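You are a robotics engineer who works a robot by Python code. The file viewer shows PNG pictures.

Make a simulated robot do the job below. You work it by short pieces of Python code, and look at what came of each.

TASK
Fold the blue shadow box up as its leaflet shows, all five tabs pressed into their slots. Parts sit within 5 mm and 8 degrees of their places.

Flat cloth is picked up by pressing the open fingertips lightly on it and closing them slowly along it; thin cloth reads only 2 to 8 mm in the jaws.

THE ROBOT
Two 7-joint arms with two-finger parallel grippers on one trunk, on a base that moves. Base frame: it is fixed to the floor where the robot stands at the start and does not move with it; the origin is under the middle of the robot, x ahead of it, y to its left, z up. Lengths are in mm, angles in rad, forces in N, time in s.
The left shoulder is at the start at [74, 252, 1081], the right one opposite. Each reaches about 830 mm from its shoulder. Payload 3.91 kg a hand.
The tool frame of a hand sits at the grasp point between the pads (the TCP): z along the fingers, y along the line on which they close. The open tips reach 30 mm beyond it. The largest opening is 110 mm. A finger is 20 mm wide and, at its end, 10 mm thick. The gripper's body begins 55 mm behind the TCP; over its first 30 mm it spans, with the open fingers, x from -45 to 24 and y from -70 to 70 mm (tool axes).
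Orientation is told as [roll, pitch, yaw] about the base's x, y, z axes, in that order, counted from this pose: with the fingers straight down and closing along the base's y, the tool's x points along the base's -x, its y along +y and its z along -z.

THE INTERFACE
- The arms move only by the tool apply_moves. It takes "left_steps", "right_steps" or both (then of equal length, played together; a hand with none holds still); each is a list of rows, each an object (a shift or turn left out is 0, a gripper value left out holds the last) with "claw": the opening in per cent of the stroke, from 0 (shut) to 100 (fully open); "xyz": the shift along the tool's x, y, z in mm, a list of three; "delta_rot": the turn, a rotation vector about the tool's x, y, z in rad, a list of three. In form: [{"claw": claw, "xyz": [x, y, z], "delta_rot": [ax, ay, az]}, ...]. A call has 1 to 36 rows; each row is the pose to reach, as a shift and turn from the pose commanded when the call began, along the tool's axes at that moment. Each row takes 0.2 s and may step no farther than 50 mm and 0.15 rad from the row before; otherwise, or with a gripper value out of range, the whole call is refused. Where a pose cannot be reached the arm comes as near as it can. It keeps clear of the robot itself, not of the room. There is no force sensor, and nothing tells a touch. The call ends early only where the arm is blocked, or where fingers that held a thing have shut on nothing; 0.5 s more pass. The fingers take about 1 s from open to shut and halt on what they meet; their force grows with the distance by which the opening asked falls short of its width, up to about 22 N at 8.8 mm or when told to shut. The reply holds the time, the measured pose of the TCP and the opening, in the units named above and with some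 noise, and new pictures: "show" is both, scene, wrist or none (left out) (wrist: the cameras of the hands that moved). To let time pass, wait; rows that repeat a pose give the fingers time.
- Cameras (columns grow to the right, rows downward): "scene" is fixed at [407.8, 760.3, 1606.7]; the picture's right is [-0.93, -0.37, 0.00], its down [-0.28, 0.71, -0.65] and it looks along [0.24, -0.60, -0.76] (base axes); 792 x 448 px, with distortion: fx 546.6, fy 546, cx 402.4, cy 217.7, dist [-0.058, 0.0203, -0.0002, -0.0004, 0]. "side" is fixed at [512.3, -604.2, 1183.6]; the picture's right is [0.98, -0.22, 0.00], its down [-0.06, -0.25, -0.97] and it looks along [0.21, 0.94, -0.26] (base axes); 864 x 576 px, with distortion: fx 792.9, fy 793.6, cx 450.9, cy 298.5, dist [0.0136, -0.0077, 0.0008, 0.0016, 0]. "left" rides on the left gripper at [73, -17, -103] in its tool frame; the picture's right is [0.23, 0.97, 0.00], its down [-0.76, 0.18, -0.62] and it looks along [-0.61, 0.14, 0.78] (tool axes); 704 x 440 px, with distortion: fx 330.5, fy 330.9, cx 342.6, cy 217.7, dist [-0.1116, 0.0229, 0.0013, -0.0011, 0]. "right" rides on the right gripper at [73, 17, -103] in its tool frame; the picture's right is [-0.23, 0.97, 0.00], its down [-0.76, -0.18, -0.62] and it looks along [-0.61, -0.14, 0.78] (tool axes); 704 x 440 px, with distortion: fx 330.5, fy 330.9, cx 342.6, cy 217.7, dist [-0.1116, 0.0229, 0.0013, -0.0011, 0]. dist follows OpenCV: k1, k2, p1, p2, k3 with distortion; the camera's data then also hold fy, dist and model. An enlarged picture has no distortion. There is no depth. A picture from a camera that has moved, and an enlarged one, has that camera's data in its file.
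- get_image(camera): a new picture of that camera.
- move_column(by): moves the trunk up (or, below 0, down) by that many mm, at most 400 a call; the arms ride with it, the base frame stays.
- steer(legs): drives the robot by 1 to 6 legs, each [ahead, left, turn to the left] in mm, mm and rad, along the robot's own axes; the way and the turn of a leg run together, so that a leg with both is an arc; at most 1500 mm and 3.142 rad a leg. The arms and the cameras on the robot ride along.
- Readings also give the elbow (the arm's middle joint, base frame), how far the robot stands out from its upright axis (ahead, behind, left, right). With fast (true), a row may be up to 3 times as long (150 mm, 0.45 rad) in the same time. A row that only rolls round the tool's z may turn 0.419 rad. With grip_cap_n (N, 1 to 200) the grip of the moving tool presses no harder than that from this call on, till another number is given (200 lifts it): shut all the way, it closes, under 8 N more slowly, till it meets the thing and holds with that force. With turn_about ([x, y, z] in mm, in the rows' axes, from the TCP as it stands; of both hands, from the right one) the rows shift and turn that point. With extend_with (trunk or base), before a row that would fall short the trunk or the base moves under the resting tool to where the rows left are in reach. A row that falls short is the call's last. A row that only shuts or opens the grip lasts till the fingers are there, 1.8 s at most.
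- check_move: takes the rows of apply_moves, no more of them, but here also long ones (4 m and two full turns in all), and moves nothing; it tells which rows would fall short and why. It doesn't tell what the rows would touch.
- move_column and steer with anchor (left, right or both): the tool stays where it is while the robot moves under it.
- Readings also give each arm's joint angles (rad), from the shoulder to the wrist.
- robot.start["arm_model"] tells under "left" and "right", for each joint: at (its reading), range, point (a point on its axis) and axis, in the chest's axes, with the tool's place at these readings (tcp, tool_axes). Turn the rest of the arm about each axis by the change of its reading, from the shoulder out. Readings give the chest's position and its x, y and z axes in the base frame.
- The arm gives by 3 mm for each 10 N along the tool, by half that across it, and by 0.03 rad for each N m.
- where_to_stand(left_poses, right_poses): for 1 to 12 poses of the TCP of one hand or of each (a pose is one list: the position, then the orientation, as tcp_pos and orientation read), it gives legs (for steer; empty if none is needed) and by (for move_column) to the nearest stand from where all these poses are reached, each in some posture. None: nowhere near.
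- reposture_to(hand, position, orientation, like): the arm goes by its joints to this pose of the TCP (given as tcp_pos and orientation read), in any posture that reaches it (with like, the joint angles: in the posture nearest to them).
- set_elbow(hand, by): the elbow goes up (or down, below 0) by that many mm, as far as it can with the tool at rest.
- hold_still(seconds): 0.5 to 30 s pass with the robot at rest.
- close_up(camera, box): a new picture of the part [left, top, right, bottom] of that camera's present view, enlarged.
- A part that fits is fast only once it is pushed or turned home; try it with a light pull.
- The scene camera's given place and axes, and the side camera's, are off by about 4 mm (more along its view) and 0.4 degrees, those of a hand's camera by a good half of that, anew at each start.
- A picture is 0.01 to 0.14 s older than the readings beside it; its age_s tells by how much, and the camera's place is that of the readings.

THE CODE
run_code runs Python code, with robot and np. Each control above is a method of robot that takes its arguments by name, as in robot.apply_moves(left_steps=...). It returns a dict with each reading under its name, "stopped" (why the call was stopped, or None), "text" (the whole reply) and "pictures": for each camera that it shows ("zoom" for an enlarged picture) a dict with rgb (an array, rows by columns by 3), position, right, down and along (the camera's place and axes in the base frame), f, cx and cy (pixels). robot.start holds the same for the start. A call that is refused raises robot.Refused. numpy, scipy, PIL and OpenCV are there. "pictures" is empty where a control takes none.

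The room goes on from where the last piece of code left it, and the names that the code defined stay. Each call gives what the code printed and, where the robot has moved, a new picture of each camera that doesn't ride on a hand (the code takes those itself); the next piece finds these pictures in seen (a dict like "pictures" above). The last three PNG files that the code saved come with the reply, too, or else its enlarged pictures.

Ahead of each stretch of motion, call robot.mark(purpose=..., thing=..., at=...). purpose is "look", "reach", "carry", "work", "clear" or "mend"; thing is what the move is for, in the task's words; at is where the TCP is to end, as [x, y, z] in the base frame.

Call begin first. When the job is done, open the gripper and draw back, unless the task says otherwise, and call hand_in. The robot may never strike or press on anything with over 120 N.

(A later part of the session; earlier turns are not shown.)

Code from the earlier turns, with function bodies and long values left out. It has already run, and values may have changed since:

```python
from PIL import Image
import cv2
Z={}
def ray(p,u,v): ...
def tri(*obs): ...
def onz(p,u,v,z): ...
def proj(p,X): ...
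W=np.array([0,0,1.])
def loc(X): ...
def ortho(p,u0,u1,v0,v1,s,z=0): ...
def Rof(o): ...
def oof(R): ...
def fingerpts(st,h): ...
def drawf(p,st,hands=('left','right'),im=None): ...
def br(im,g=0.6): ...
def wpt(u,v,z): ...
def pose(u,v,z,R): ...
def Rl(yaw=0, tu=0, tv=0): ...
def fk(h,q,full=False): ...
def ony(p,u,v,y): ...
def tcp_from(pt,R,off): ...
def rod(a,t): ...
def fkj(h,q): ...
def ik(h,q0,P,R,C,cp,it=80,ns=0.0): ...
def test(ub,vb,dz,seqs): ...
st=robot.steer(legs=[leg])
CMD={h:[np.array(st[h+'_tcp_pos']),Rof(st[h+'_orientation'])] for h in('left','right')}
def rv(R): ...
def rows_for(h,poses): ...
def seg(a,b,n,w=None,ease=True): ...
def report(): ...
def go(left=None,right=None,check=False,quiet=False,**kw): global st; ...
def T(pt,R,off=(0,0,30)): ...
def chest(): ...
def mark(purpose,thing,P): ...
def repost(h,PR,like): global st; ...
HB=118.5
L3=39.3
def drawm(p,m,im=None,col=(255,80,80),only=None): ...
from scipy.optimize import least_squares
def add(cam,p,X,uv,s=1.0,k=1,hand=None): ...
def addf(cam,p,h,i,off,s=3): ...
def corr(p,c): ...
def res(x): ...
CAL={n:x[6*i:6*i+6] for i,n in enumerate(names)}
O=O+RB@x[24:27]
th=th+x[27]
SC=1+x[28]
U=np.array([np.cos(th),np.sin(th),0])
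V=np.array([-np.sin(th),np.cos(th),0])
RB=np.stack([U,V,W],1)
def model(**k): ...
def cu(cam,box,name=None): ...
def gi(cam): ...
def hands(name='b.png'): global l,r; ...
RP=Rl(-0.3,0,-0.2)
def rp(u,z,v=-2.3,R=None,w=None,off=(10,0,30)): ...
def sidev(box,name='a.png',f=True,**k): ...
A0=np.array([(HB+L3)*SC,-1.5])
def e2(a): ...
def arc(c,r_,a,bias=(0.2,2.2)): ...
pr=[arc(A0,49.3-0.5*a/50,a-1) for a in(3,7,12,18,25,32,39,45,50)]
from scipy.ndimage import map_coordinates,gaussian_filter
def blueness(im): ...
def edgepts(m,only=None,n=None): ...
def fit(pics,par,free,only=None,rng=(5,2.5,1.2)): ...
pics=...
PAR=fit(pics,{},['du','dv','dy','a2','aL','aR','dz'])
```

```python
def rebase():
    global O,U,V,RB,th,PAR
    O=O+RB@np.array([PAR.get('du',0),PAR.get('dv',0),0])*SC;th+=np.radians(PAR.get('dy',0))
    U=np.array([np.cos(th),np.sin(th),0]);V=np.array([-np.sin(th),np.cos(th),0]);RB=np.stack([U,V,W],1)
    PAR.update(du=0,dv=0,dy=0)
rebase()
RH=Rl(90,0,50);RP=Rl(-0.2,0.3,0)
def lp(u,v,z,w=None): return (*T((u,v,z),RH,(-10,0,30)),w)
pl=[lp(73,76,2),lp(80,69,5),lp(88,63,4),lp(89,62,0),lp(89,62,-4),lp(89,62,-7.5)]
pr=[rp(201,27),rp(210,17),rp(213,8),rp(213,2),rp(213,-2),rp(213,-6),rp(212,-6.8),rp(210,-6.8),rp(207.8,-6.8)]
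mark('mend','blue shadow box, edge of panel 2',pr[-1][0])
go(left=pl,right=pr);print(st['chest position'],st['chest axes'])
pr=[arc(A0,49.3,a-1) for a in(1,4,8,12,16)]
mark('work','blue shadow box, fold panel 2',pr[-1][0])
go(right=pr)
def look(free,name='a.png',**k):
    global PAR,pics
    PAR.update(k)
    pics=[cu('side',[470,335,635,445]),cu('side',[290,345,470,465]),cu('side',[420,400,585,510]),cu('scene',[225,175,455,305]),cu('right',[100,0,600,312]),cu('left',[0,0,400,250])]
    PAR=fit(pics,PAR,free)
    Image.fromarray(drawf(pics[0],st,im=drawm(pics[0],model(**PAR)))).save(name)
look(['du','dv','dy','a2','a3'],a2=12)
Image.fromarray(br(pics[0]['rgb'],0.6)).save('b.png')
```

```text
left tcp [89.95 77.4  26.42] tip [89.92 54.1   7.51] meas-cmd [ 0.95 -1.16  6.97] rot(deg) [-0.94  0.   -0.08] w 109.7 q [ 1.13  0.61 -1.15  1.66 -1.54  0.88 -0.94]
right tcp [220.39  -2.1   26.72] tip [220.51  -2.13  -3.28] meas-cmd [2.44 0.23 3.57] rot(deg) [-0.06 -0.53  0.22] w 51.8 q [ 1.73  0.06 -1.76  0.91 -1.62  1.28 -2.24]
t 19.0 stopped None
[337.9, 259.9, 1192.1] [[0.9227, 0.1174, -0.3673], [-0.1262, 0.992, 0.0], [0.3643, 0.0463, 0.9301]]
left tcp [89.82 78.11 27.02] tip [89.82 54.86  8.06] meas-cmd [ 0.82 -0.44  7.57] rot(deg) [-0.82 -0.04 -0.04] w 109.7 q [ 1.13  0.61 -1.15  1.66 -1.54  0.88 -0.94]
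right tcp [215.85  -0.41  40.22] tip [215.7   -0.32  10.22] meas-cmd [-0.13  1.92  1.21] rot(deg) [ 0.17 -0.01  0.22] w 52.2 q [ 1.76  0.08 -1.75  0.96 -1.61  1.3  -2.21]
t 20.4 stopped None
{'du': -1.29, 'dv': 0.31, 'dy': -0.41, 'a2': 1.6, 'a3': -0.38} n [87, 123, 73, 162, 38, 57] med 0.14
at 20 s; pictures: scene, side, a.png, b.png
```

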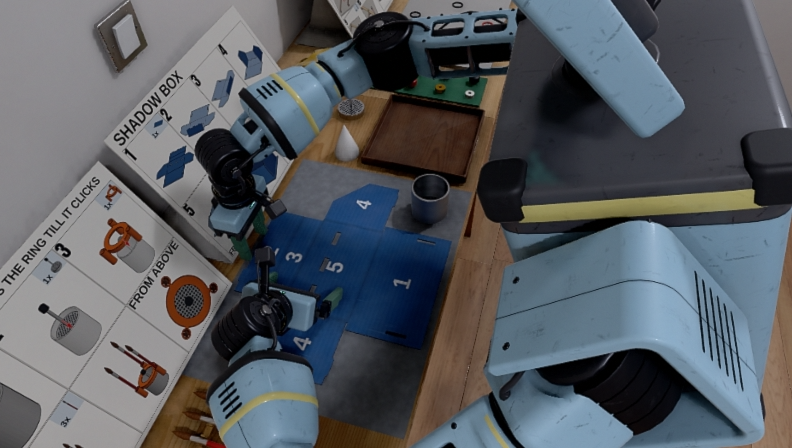

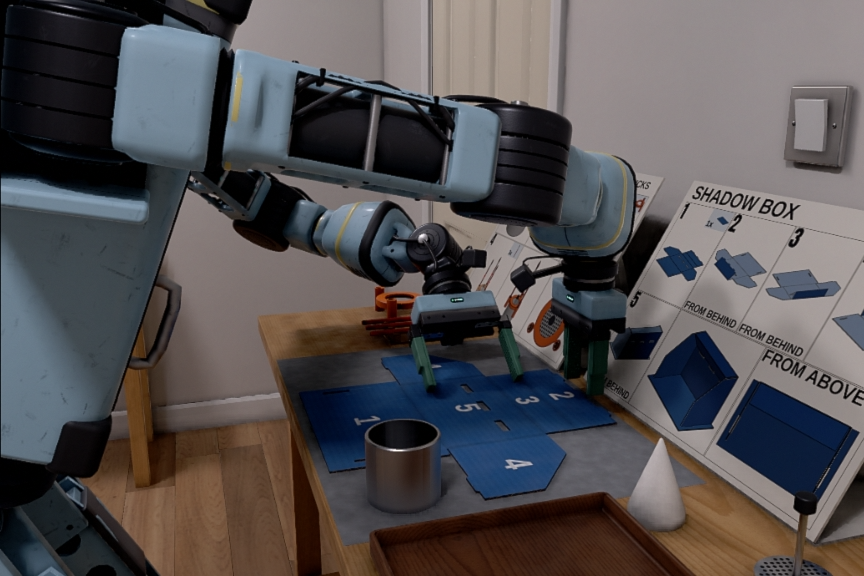

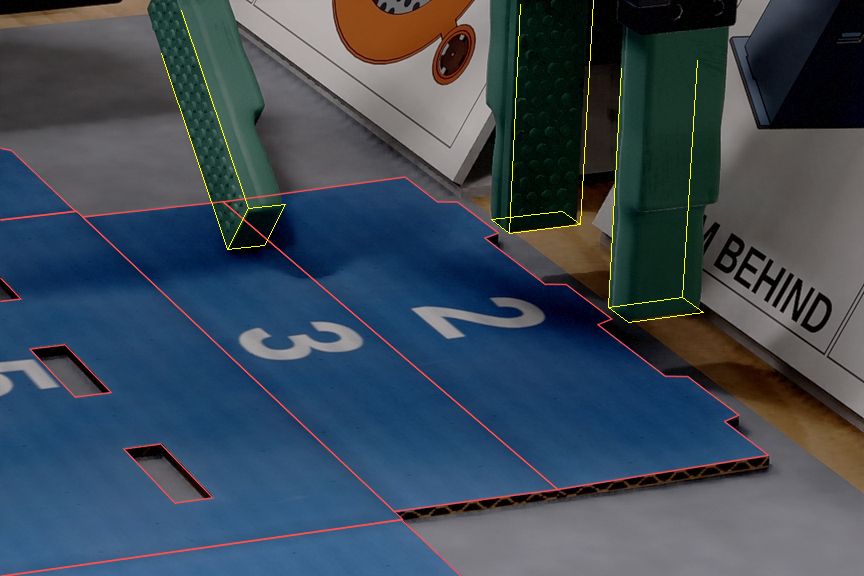

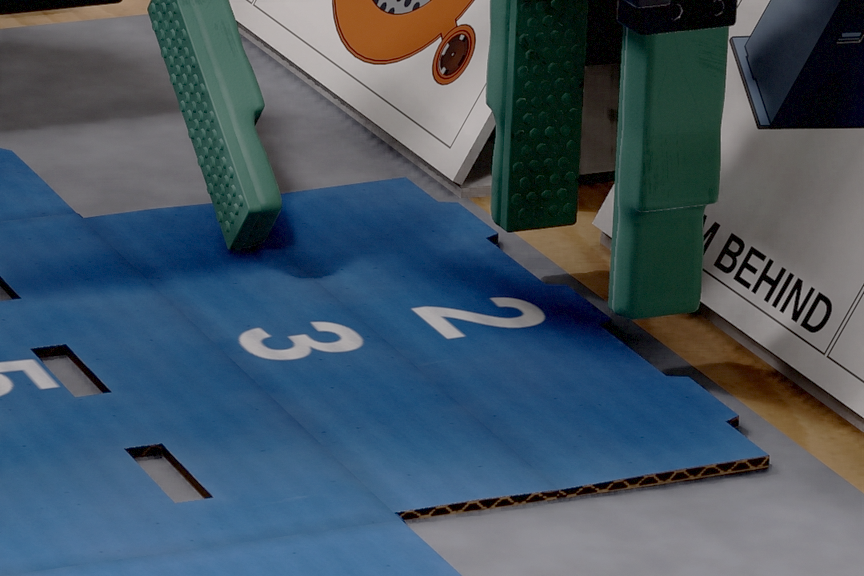

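```python
old=[corr(Z[k],CAL['side']) for k in('d1','d2','d3')]+[corr(Z[k],CAL['scene']) for k in('s1','s2','s3','s4','s5')]
fit(old,dict(du=2.5,dv=-1.2,dy=0.86),['du','dv','dy','a2','a3','aL','aR','dz'])
fit(pics[:4],PAR,['du','dv','dy','a2','a3','aL','aR','dz'])
rebase()
def around(cam,pt,wd):
    p=gi(cam);q=proj(p,wpt(*pt));H_,W_=p['rgb'].shape[:2];h=wd*H_/W_
    x0=np.clip(q[0]-wd/2,0,W_-wd);y0=np.clip(q[1]-h/2,0,H_-h)
    return cu(cam,[x0,y0,x0+wd,y0+h])
p=around('right',(212,0,0),200);Image.fromarray(cv2.resize(br(p['rgb'],0.6),None,fx=1.5,fy=1.5)).save('a.png')
p=around('side',(205,-70,0),60);Image.fromarray(br(p['rgb'],0.6)).save('b.png')
p=around('side',(205,-70,0),144)
Image.fromarray(np.hstack([cv2.resize(br(Z['d1']['rgb'],0.6)[300:460,600:820],None,fx=3,fy=3,interpolation=cv2.INTER_CUBIC),cv2.resize(br(pics[0]['rgb'],0.6)[355:515,585:805],None,fx=3,fy=3,interpolation=cv2.INTER_CUBIC)])).save('c.png')
```

```text
{'du': 2.43, 'dv': -1.02, 'dy': 0.84, 'a2': 0.68, 'a3': -0.35, 'aL': 0.08, 'aR': -0.07, 'dz': 0.24} n [82, 122, 55, 72, 73, 78, 105, 68] med 0.09
{'du': -1.32, 'dv': 0.38, 'dy': -0.41, 'a2': 2.5, 'a3': -0.86, 'aL': 0.04, 'aR': -0.06, 'dz': 0.31} n [87, 123, 69, 162] med 0.12
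at 20 s; pictures: a.png, b.png, c.png
```

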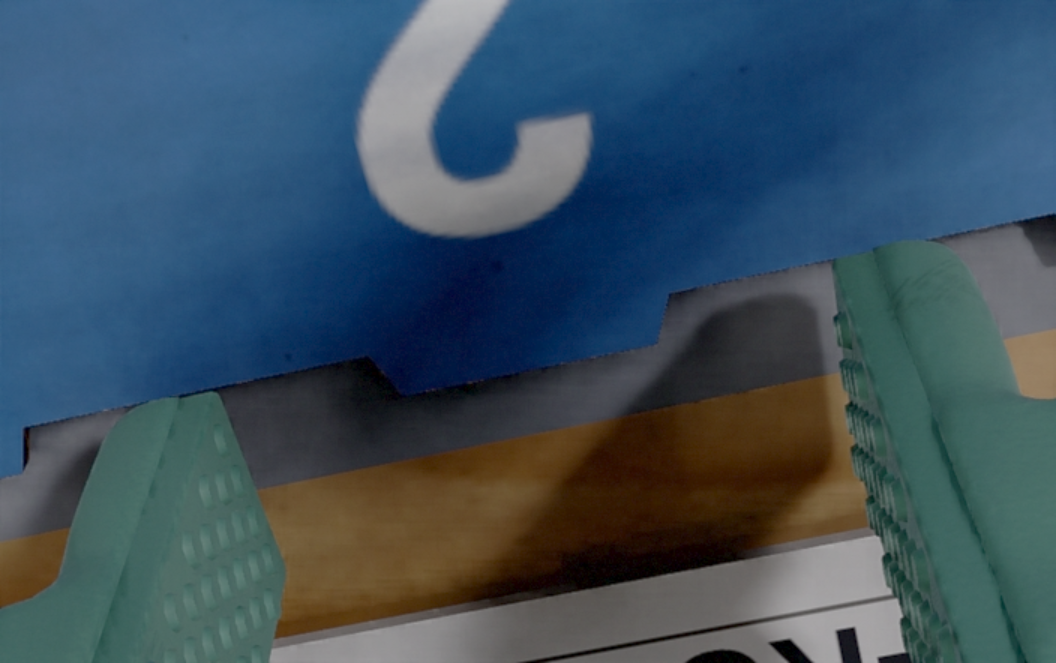

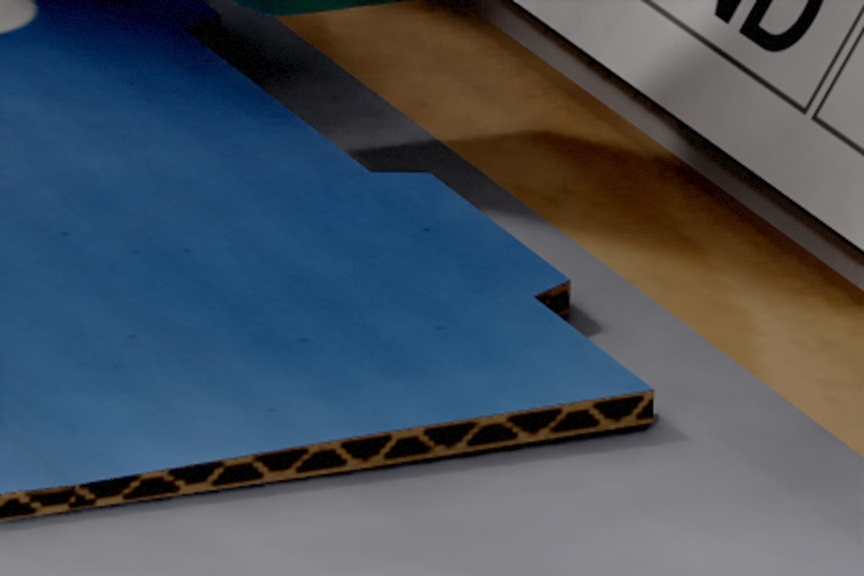

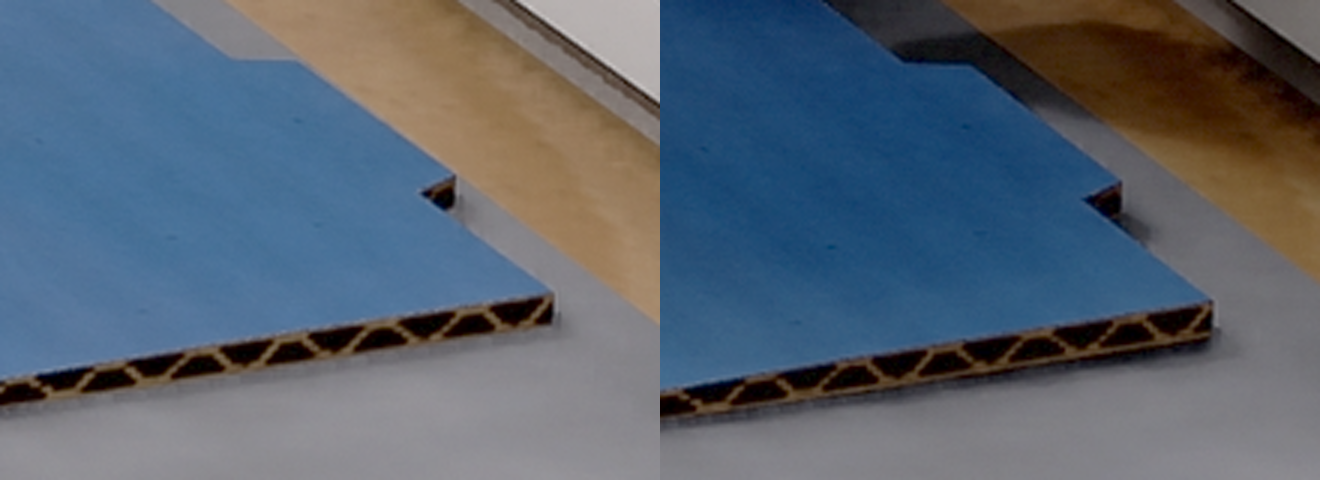

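```python
RH=Rl(90,0,50);RP=Rl(-0.2,0.2,0)
pr=[rp(210,7,-0.5,w=42),rp(212,2,-0.3,w=38),rp(212,-2.5,-0.2,w=38),rp(211,-5,-0.2,w=38),rp(210,-5.5,-0.2,w=38),rp(210,-5.5,-0.2,w=0)]
mark('mend','blue shadow box, middle tab of panel 2',pr[-1][0])
go(right=pr,grip_cap_n=16)
p=around('right',(212,0,0),200);Image.fromarray(cv2.resize(br(p['rgb'],0.6),None,fx=1.5,fy=1.5)).save('a.png')
p=around('side',(205,0,0),100);Image.fromarray(br(p['rgb'],0.6)).save('b.png')
```

```text
left tcp [90.73 78.24 27.02] tip [90.9  54.98  8.06] meas-cmd [ 1.01 -0.65  7.57] rot(deg) [-0.82 -0.04 -0.04] w 109.7 q [ 1.13  0.61 -1.15  1.66 -1.54  0.88 -0.94]
right tcp [221.85   0.68  26.62] tip [221.85   0.62  -3.38] meas-cmd [1.74 0.92 2.15] rot(deg) [-0.11 -0.2   0.12] w 26.3 q [ 1.73  0.05 -1.76  0.9  -1.62  1.29 -2.24]
t 22.7 stopped None
at 23 s; pictures: scene, side, a.png, b.png
```

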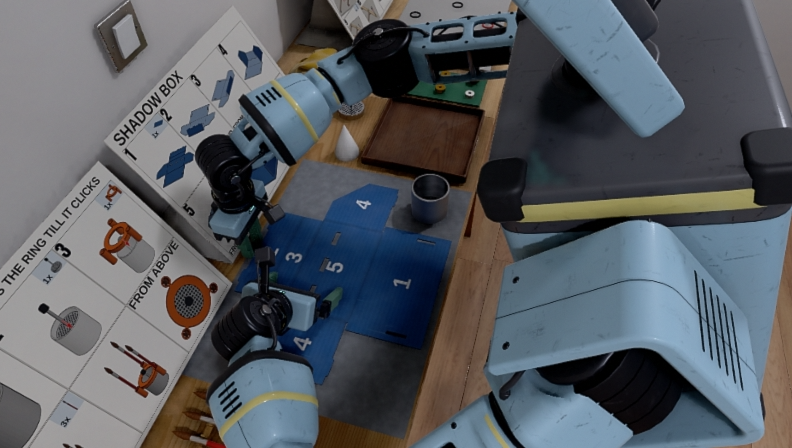

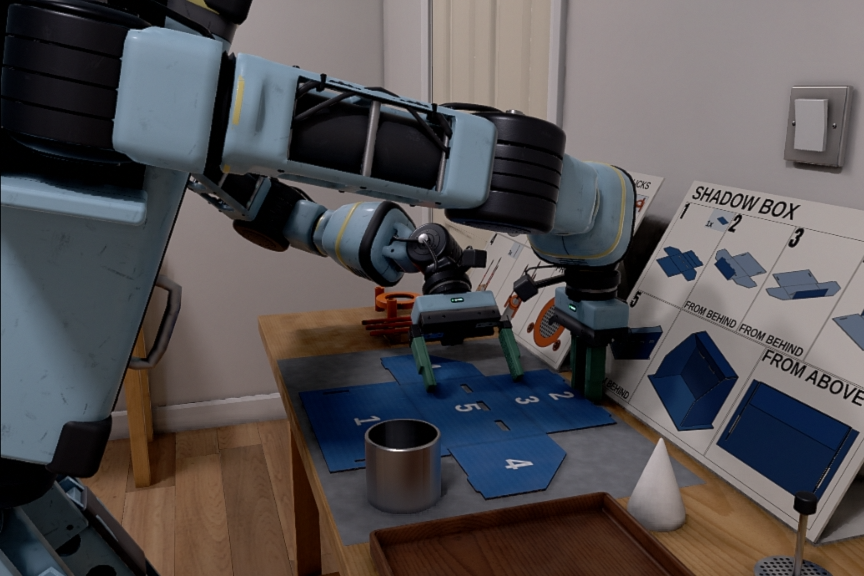

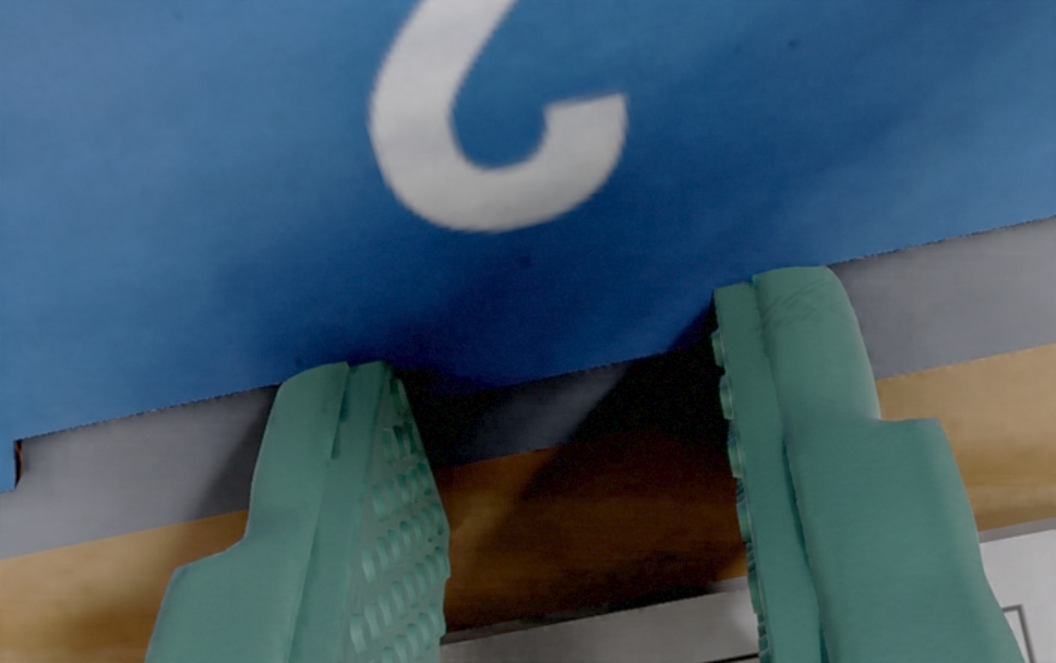

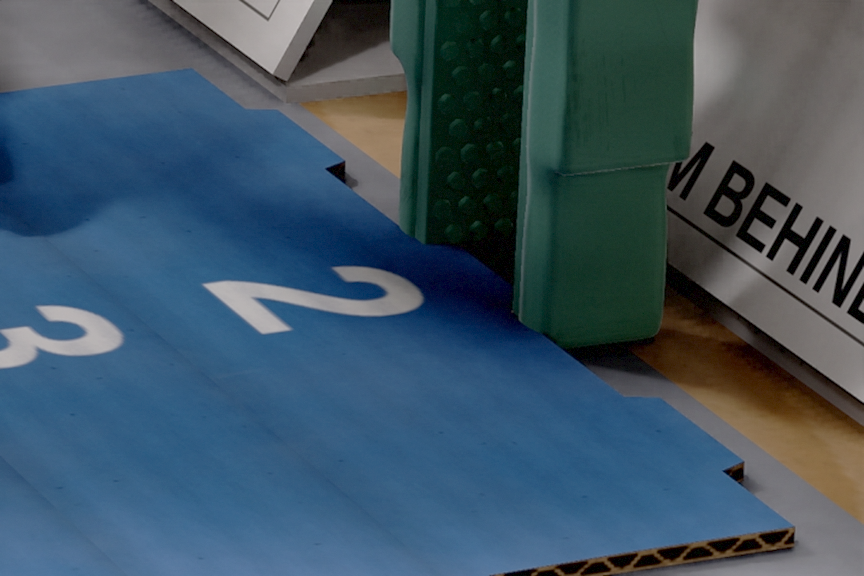

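```python
def tabarc(a,r_=52.0,v=-0.7,bias=(0.0,1.2),R=None,w=None):
    p=A0+r_*e2(a)-np.array([0,2.9])-np.array(bias);return rp(p[0],p[1],v,R=R,w=w)
pr=[tabarc(a) for a in(2,5,8,12,15)]
mark('work','blue shadow box, fold panel 2',pr[-1][0])
go(right=pr)
look(['du','dv','dy','a2'],a2=13,a3=0)
Image.fromarray(br(pics[0]['rgb'],0.6)).save('b.png')
```

```text
left tcp [90.61 78.05 27.12] tip [90.81 54.78  8.19] meas-cmd [ 0.89 -0.84  7.67] rot(deg) [-0.88 -0.22 -0.1 ] w 109.7 q [ 1.13  0.62 -1.15  1.66 -1.54  0.88 -0.94]
right tcp [220.87  -1.03  38.32] tip [220.99  -1.06   8.32] meas-cmd [ 2.15 -0.29  0.49] rot(deg) [-0.06 -0.43 -0.05] w 25.6 q [ 1.76  0.08 -1.75  0.95 -1.62  1.3  -2.21]
t 24.3 stopped None
{'du': -1.09, 'dv': 0.81, 'dy': -0.31, 'a2': 13.37} n [86, 121, 72, 163, 30, 42] med 0.14
at 24 s; pictures: scene, side, a.png, b.png
```

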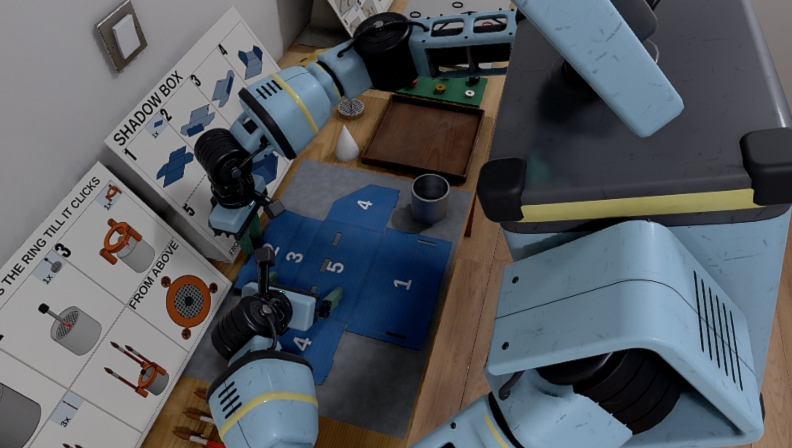

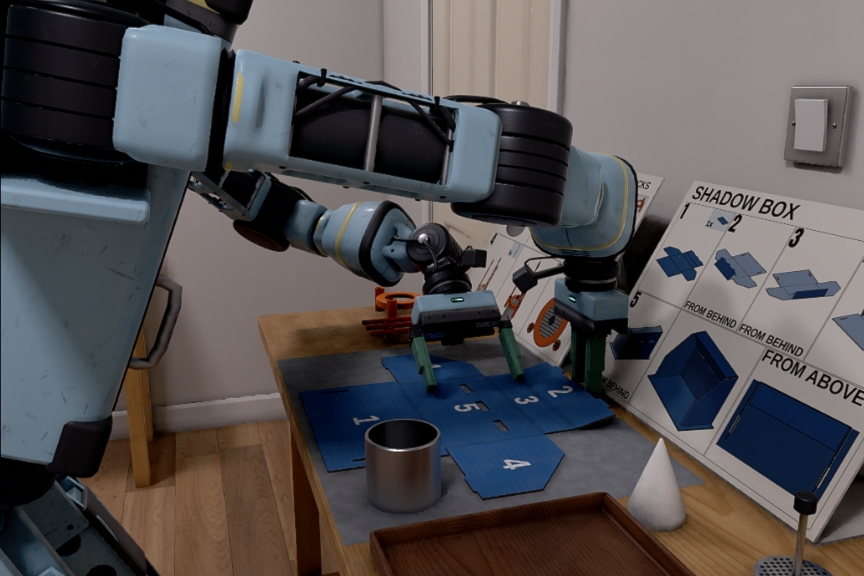

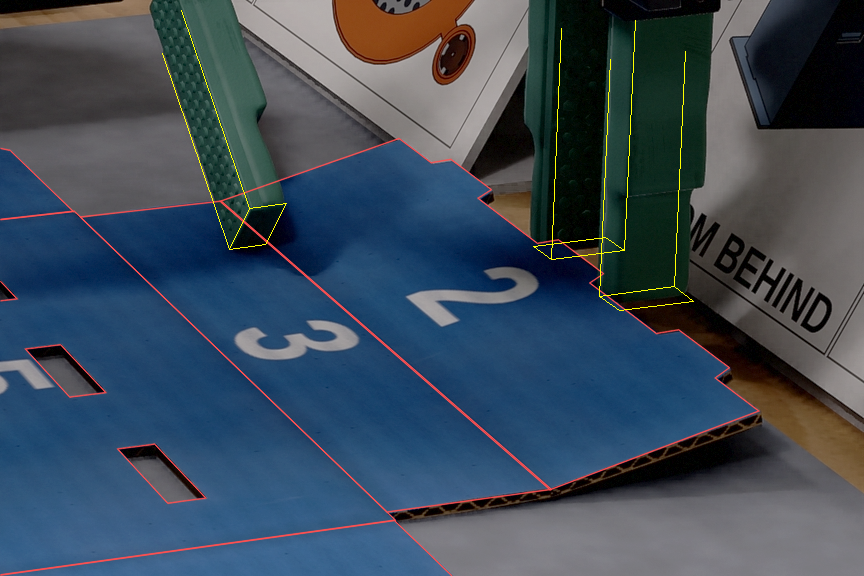

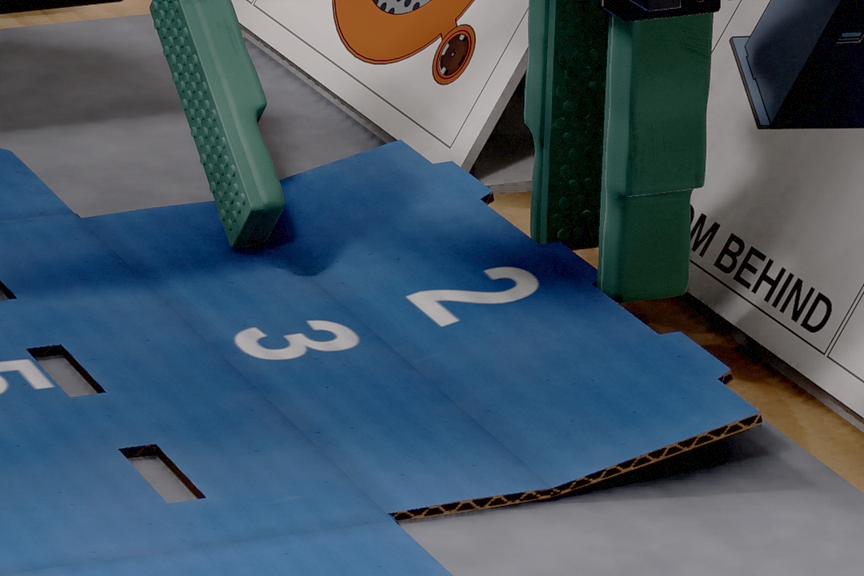

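```python
rebase();RH=Rl(90,0,50);RP=Rl(0,0.2,0)
pr=[tabarc(a,r_,v=-0.3,bias=(0,0.7)) for a,r_ in((19,52.6),(26,52.1),(34,51.7),(43,51.3),(52,50.9),(58,50.6))]
mark('work','blue shadow box, fold panel 2',pr[-1][0])
go(right=pr,grip_cap_n=11)
look(['du','dv','dy','a2'],a2=56,a3=0)
Image.fromarray(br(pics[0]['rgb'],0.6)).save('b.png')
p=around('right',(187,0,40),200);Image.fromarray(cv2.resize(br(p['rgb'],0.6),None,fx=1.5,fy=1.5)).save('c.png')
```

```text
!! t: 26.2
left_tcp_pos: [755.3, 360.3, 830.1]
left_orientation: [0.001, 0.887, 1.677]
left_grip_width: 109.7
left_joint angles: [1.126, 0.614, -1.143, 1.66, -1.539, 0.881, -0.944]
left_elbow: [506.7, 705.5, 982.6]
right_tcp_pos: [872.7, 295.9, 868.8]
right_orientation: [-0.002, -0.003, 0.094]
right_grip_width: 0.0
right_joint angles: [1.805, 0.138, -1.747, 1.126, -1.62, 1.333, -2.103]
right_elbow: [719.8, 38.8, 1130.5]
right joints allow a turn about the tool's z of: [5.061, -0.873]
trunk travel left (down, up): [-444.0, 71.0]
robot x, y, heading: [305.2, 255.3, 0.126]
stands out: [616.0, 280.0, 499.0, 342.0]
chest position: [338.1, 260.6, 1191.9]
chest axes: [[0.9223, 0.1173, -0.3682], [-0.1262, 0.992, 0.0], [0.3652, 0.0464, 0.9298]]
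stopped in row 5 (right hand): the held thing left the tool; the commanded pose is now the measured one
left tcp [91.71 77.99 27.22] tip [91.99 54.74  8.26] meas-cmd [ 1.32 -0.58  7.77] rot(deg) [-0.82  0.03 -0.01] w 109.7 q [ 1.13  0.61 -1.14  1.66 -1.54  0.88 -0.94]
right tcp [202.62   2.96  65.92] tip [202.71   2.9   35.92] meas-cmd [ 7.31  3.26 -1.86] rot(deg) [-0.11 -0.37  0.06] w 0.0 q [ 1.8   0.14 -1.75  1.13 -1.62  1.33 -2.1 ]
t 26.2 stopped stopped in row 5 (right hand): the held thing left the tool; the commanded pose is now the measured one
{'du': -3.73, 'dv': 2.33, 'dy': -0.95, 'a2': 20.52} n [50, 129, 68, 139, 9, 35] med 0.15
at 26 s; pictures: scene, side, a.png, b.png, c.png
```

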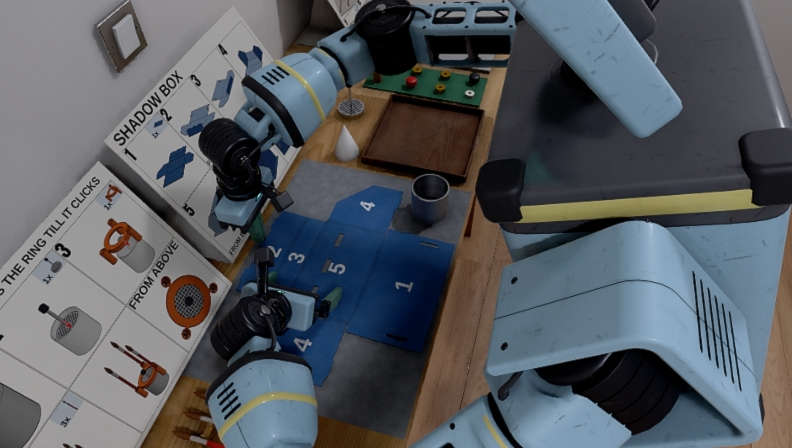

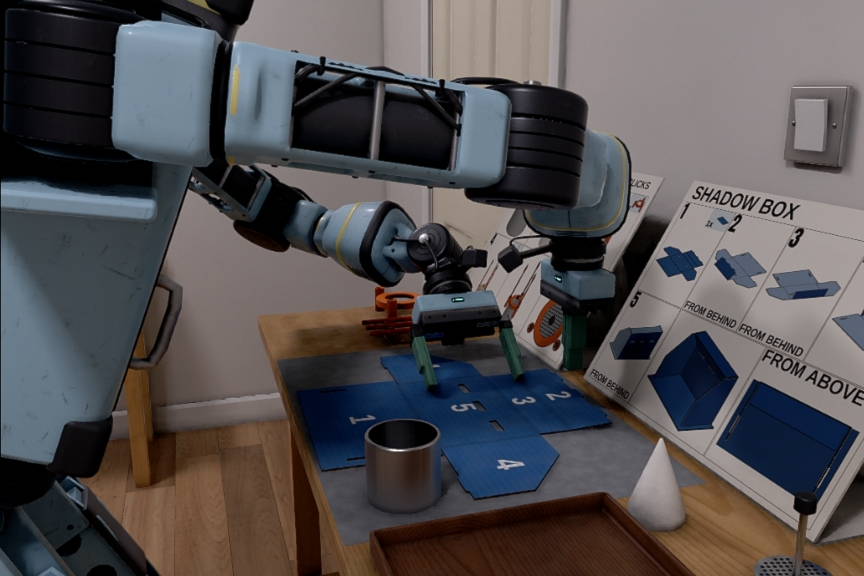

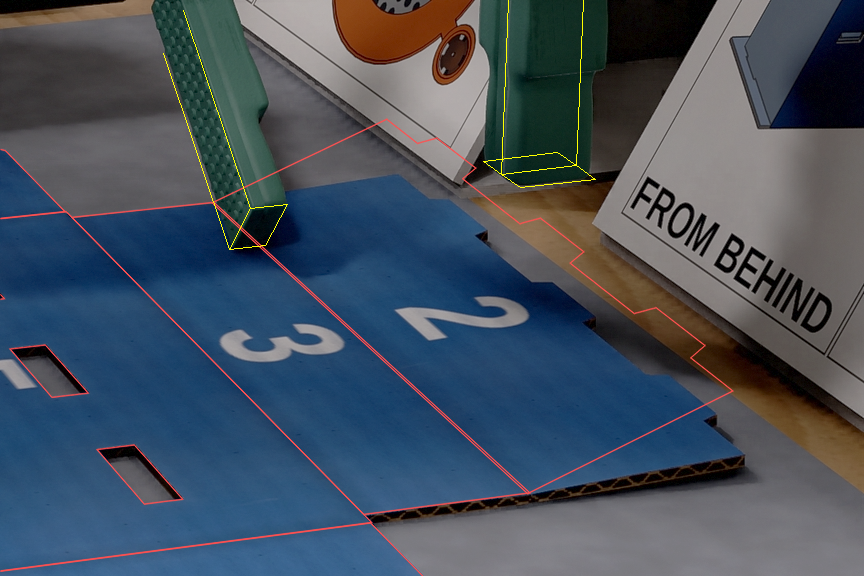

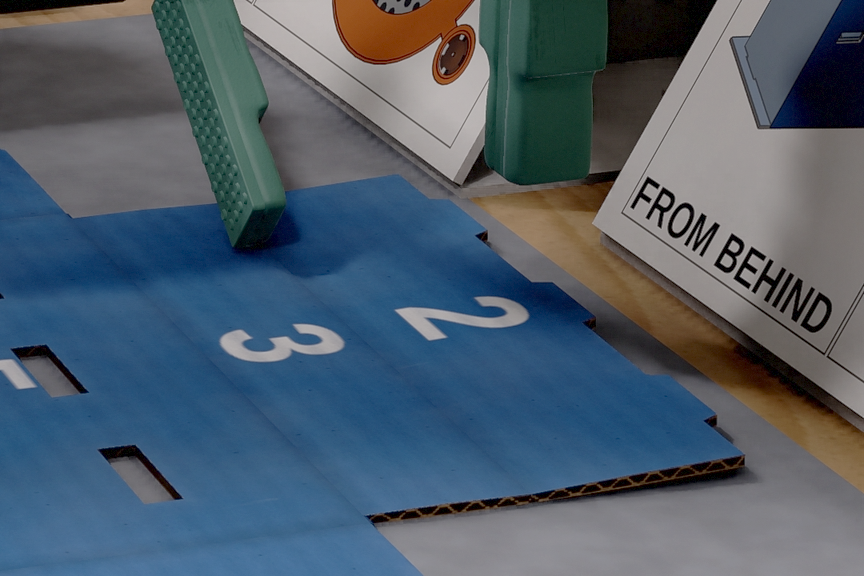

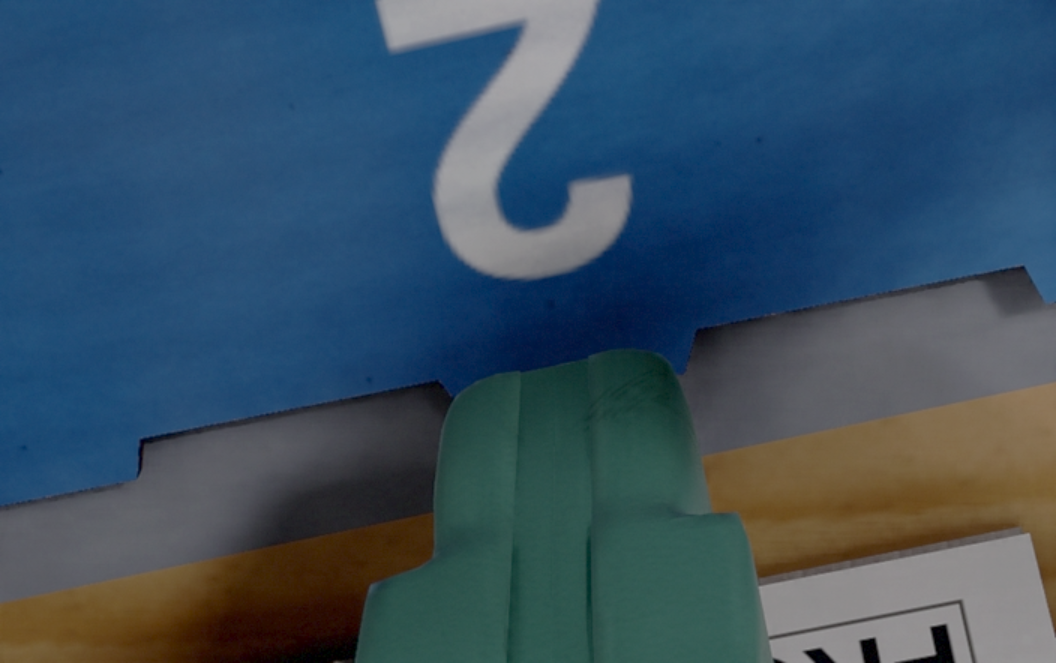

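```python
look(['du','dv','dy','a2'],a2=2,a3=0)
rebase();RH=Rl(90,0,50);RP=Rl(0,0.2,0)
def resync(h): CMD[h]=[np.array(st[h+'_tcp_pos']),Rof(st[h+'_orientation'])]
resync('right');report()
p=around('left',(150,60,0),140);Image.fromarray(br(p['rgb'],0.6)).save('a.png')
p=around('side',(150,60,0),70);Image.fromarray(br(p['rgb'],0.6)).save('b.png')
pl=[(CMD['left'][0]+W*6,CMD['left'][1],None),(CMD['left'][0]+W*12-U*3,CMD['left'][1],None)]
pr=[rp(206,28,0,w=38),rp(212,14,0,w=38)]
mark('mend','blue shadow box, hold on panel 3',pl[-1][0])
go(left=pl,right=pr);print(st['chest position'],st['chest axes'])
```

```text
{'du': -3.71, 'dv': 2.3, 'dy': -0.96, 'a2': 2.89} n [88, 129, 70, 168, 44, 54] med 0.17
left tcp [94.15 77.28 27.22] tip [94.82 54.04  8.26] meas-cmd [ 1.33 -0.55  7.77] rot(deg) [-0.82  0.01 -0.01] w 109.7 q [ 1.13  0.61 -1.14  1.66 -1.54  0.88 -0.94]
right tcp [206.31   4.13  65.92] tip [206.4    4.07  35.92] meas-cmd [0. 0. 0.] rot(deg) [0. 0. 0.] w 0.0 q [ 1.8   0.14 -1.75  1.13 -1.62  1.33 -2.1 ]
t 26.2 stopped stopped in row 5 (right hand): the held thing left the tool; the commanded pose is now the measured one
left tcp [90.96 77.42 39.02] tip [91.71 54.18 20.06] meas-cmd [ 1.13 -0.41  7.57] rot(deg) [-0.82 -0.1   0.12] w 109.7 q [ 1.14  0.63 -1.14  1.7  -1.55  0.89 -0.91]
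right tcp [223.1   -1.87  45.52] tip [222.95  -1.96  15.52] meas-cmd [ 1.   -1.87  1.55] rot(deg) [-0.17  0.09  0.05] w 38.1 q [ 1.76  0.09 -1.75  0.98 -1.61  1.31 -2.18]
t 27.0 stopped None
[338.0, 260.6, 1192.1] [[0.9225, 0.1173, -0.3677], [-0.1262, 0.992, 0.0], [0.3648, 0.0464, 0.9299]]
at 27 s; pictures: scene, side, a.png, b.png
```

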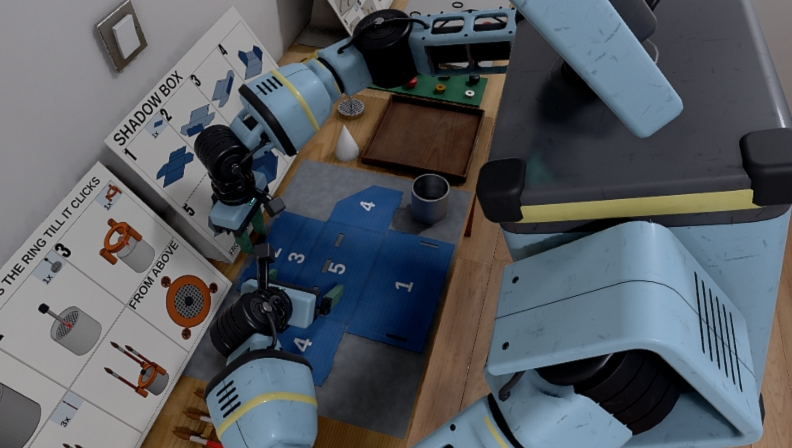

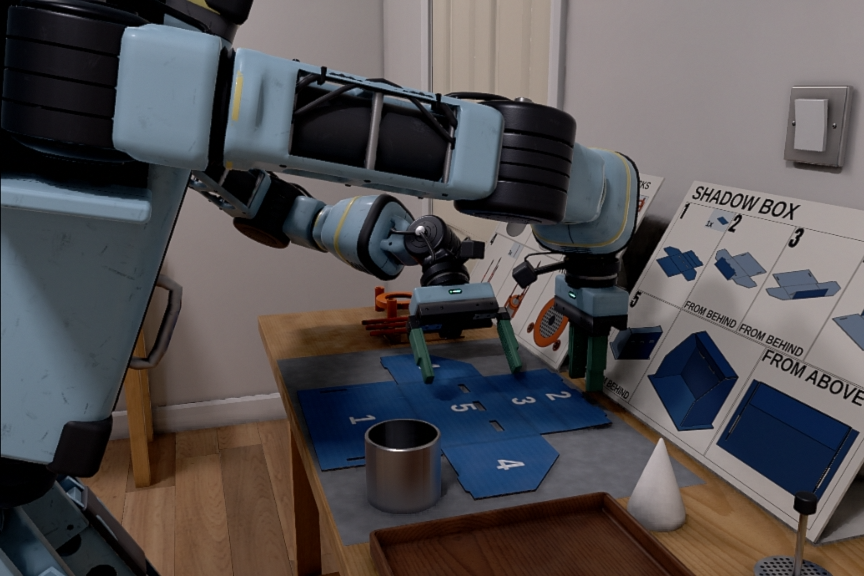

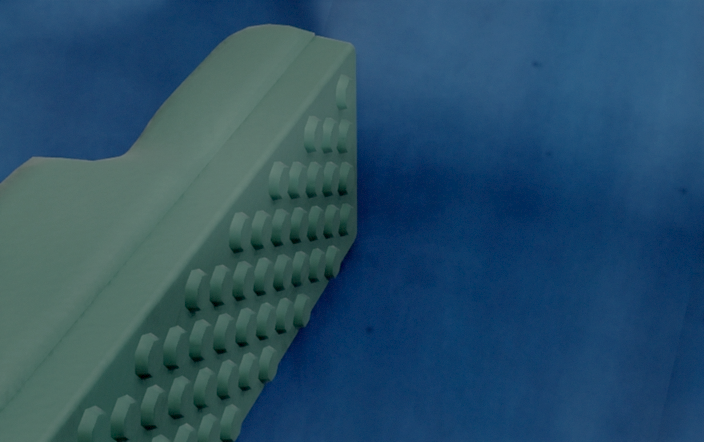

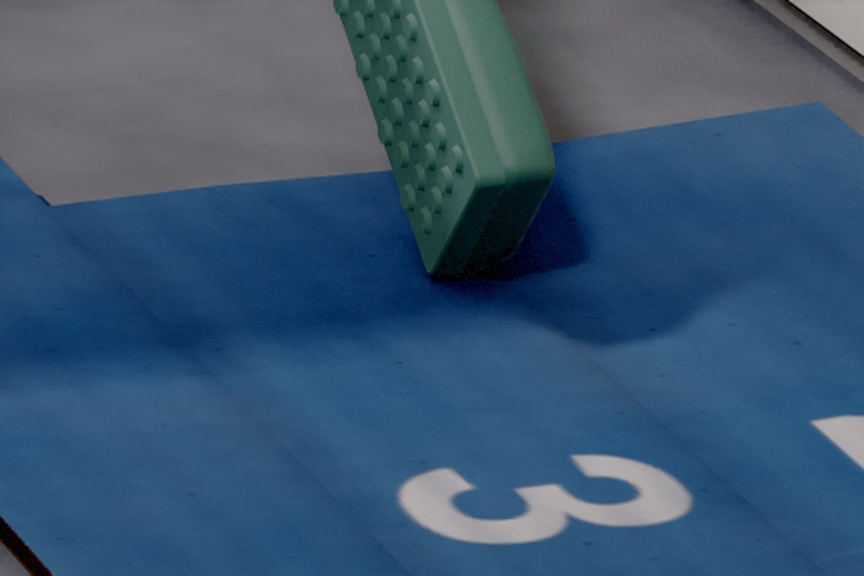

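```python
resync('left')
pl=[lp(87,62,5),lp(85,62,1),lp(85,62,-3),lp(85,62,-6.5)]
pr=[rp(213,7,0,w=52),rp(213,1,0,w=52),rp(213,-3,0,w=52),rp(213,-4.5,0,w=52)]
mark('mend','blue shadow box, edge of panel 2',pr[-1][0])
go(left=pl,right=pr);print(st['text'][-330:])
pr=[rp(210.5,-4.5,0),rp(208.5,-4.5,0),rp(207,-4.5,0)]
go(left=pl[-1:],right=pr);print(st['text'][-330:])
look(['du','dv','dy','a2'])
```

```text
left tcp [85.58 77.94 26.12] tip [85.63 54.79  7.03] meas-cmd [ 0.58 -0.62  5.67] rot(deg) [-0.48 -0.04  0.1 ] w 109.7 q [ 1.12  0.62 -1.15  1.68 -1.54  0.9  -0.96]
right tcp [221.77   0.34  27.22] tip [221.71   0.31  -2.78] meas-cmd [-1.34  0.34  1.75] rot(deg) [-0.06 -0.09  0.05] w 51.9 q [ 1.73  0.07 -1.76  0.94 -1.62  1.28 -2.2 ]
t 28.0 stopped None
, -4.014]
right joints allow a turn about the tool's z of: [5.236, -0.698]
trunk travel left (down, up): [-444.0, 71.0]
robot x, y, heading: [305.1, 255.3, 0.126]
stands out: [634.0, 280.0, 502.0, 322.0]
chest position: [337.1, 260.9, 1192.4]
chest axes: [[0.9232, 0.1174, -0.366], [-0.1261, 0.992, 0.0], [0.3631, 0.0461, 0.9306]]
left tcp [85.97 77.81 25.92] tip [85.99 54.55  6.96] meas-cmd [ 0.97 -0.75  5.47] rot(deg) [-0.82 -0.    0.06] w 109.7 q [ 1.12  0.62 -1.15  1.68 -1.53  0.9  -0.96]
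right tcp [219.64  -2.5   27.32] tip [219.82  -2.51  -2.68] meas-cmd [ 2.54 -2.5   1.85] rot(deg) [-0.   -0.54 -0.3 ] w 51.9 q [ 1.74  0.09 -1.76  0.98 -1.64  1.28 -2.17]
t 29.0 stopped None
 -4.014]
right joints allow a turn about the tool's z of: [5.236, -0.698]
trunk travel left (down, up): [-444.0, 71.0]
robot x, y, heading: [305.2, 255.3, 0.126]
stands out: [630.0, 280.0, 502.0, 329.0]
chest position: [338.9, 259.0, 1192.8]
chest axes: [[0.9227, 0.1174, -0.3673], [-0.1262, 0.992, 0.0], [0.3644, 0.0463, 0.9301]]
{'du': -1.09, 'dv': 0.5, 'dy': -0.29, 'a2': 2.44} n [83, 130, 73, 161, 29, 54] med 0.16
at 29 s; pictures: scene, side, a.png
```

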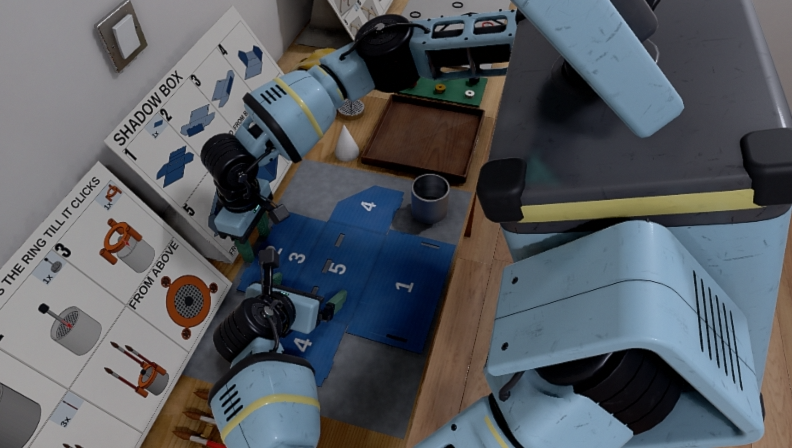

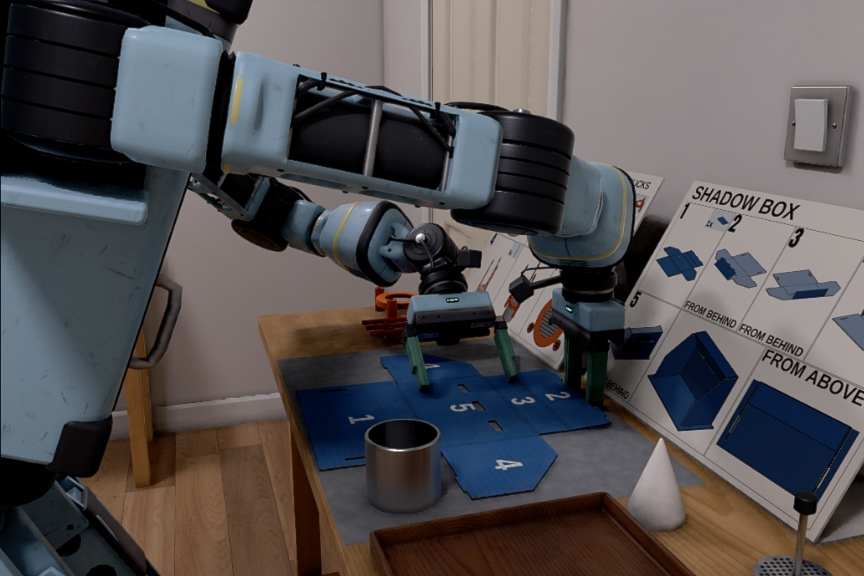

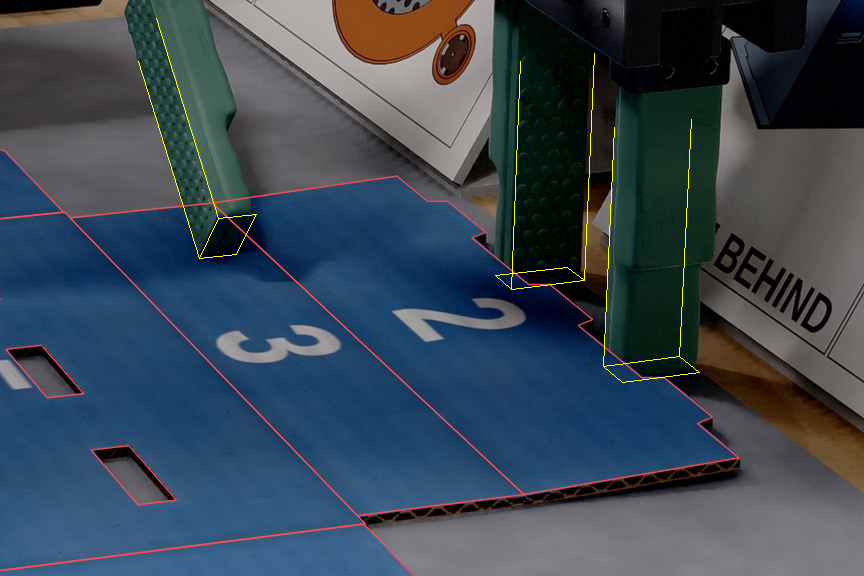

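```python
rebase();RH=Rl(90,0,50);RP=Rl(0.3,0.4,0)
def hold(h): return [(CMD[h][0],CMD[h][1],None)]
def edgearc(a,pre,dn=2.0):
    p=A0+(52.3-pre)*e2(a)+1.5*e2(a-90)-np.array([0,dn+1.3]);return rp(p[0],p[1],0.6)
pr=[edgearc(a,pre) for a,pre in((6,3.0),(12,3.3),(20,3.7),(29,4.1),(39,4.5),(49,5),(59,5.5),(68,6))]
mark('work','blue shadow box, fold panel 2',pr[-1][0])
go(left=hold('left'),right=pr);print(st['chest position'])
look(['du','dv','dy','a2'],a2=70)
Image.fromarray(br(pics[0]['rgb'],0.6)).save('b.png')
```

```text
left tcp [85.15 78.86 27.32] tip [85.34 55.6   8.36] meas-cmd [-0.55  0.37  6.87] rot(deg) [-0.82 -0.01  0.17] w 109.7 q [ 1.12  0.63 -1.15  1.68 -1.53  0.9  -0.96]
right tcp [185.57  -0.39  65.62] tip [185.36  -0.36  35.62] meas-cmd [-1.77 -1.04 -1.88] rot(deg) [0.06 0.   0.09] w 51.9 q [ 1.81  0.18 -1.75  1.24 -1.63  1.34 -2.02]
t 31.6 stopped None
[338.6, 258.9, 1192.7]
{'du': 0.94, 'dv': 3.12, 'dy': -1.87, 'a2': 72.66} n [23, 50, 30, 69, 17, 21] med 0.22
at 32 s; pictures: scene, side, a.png, b.png
```

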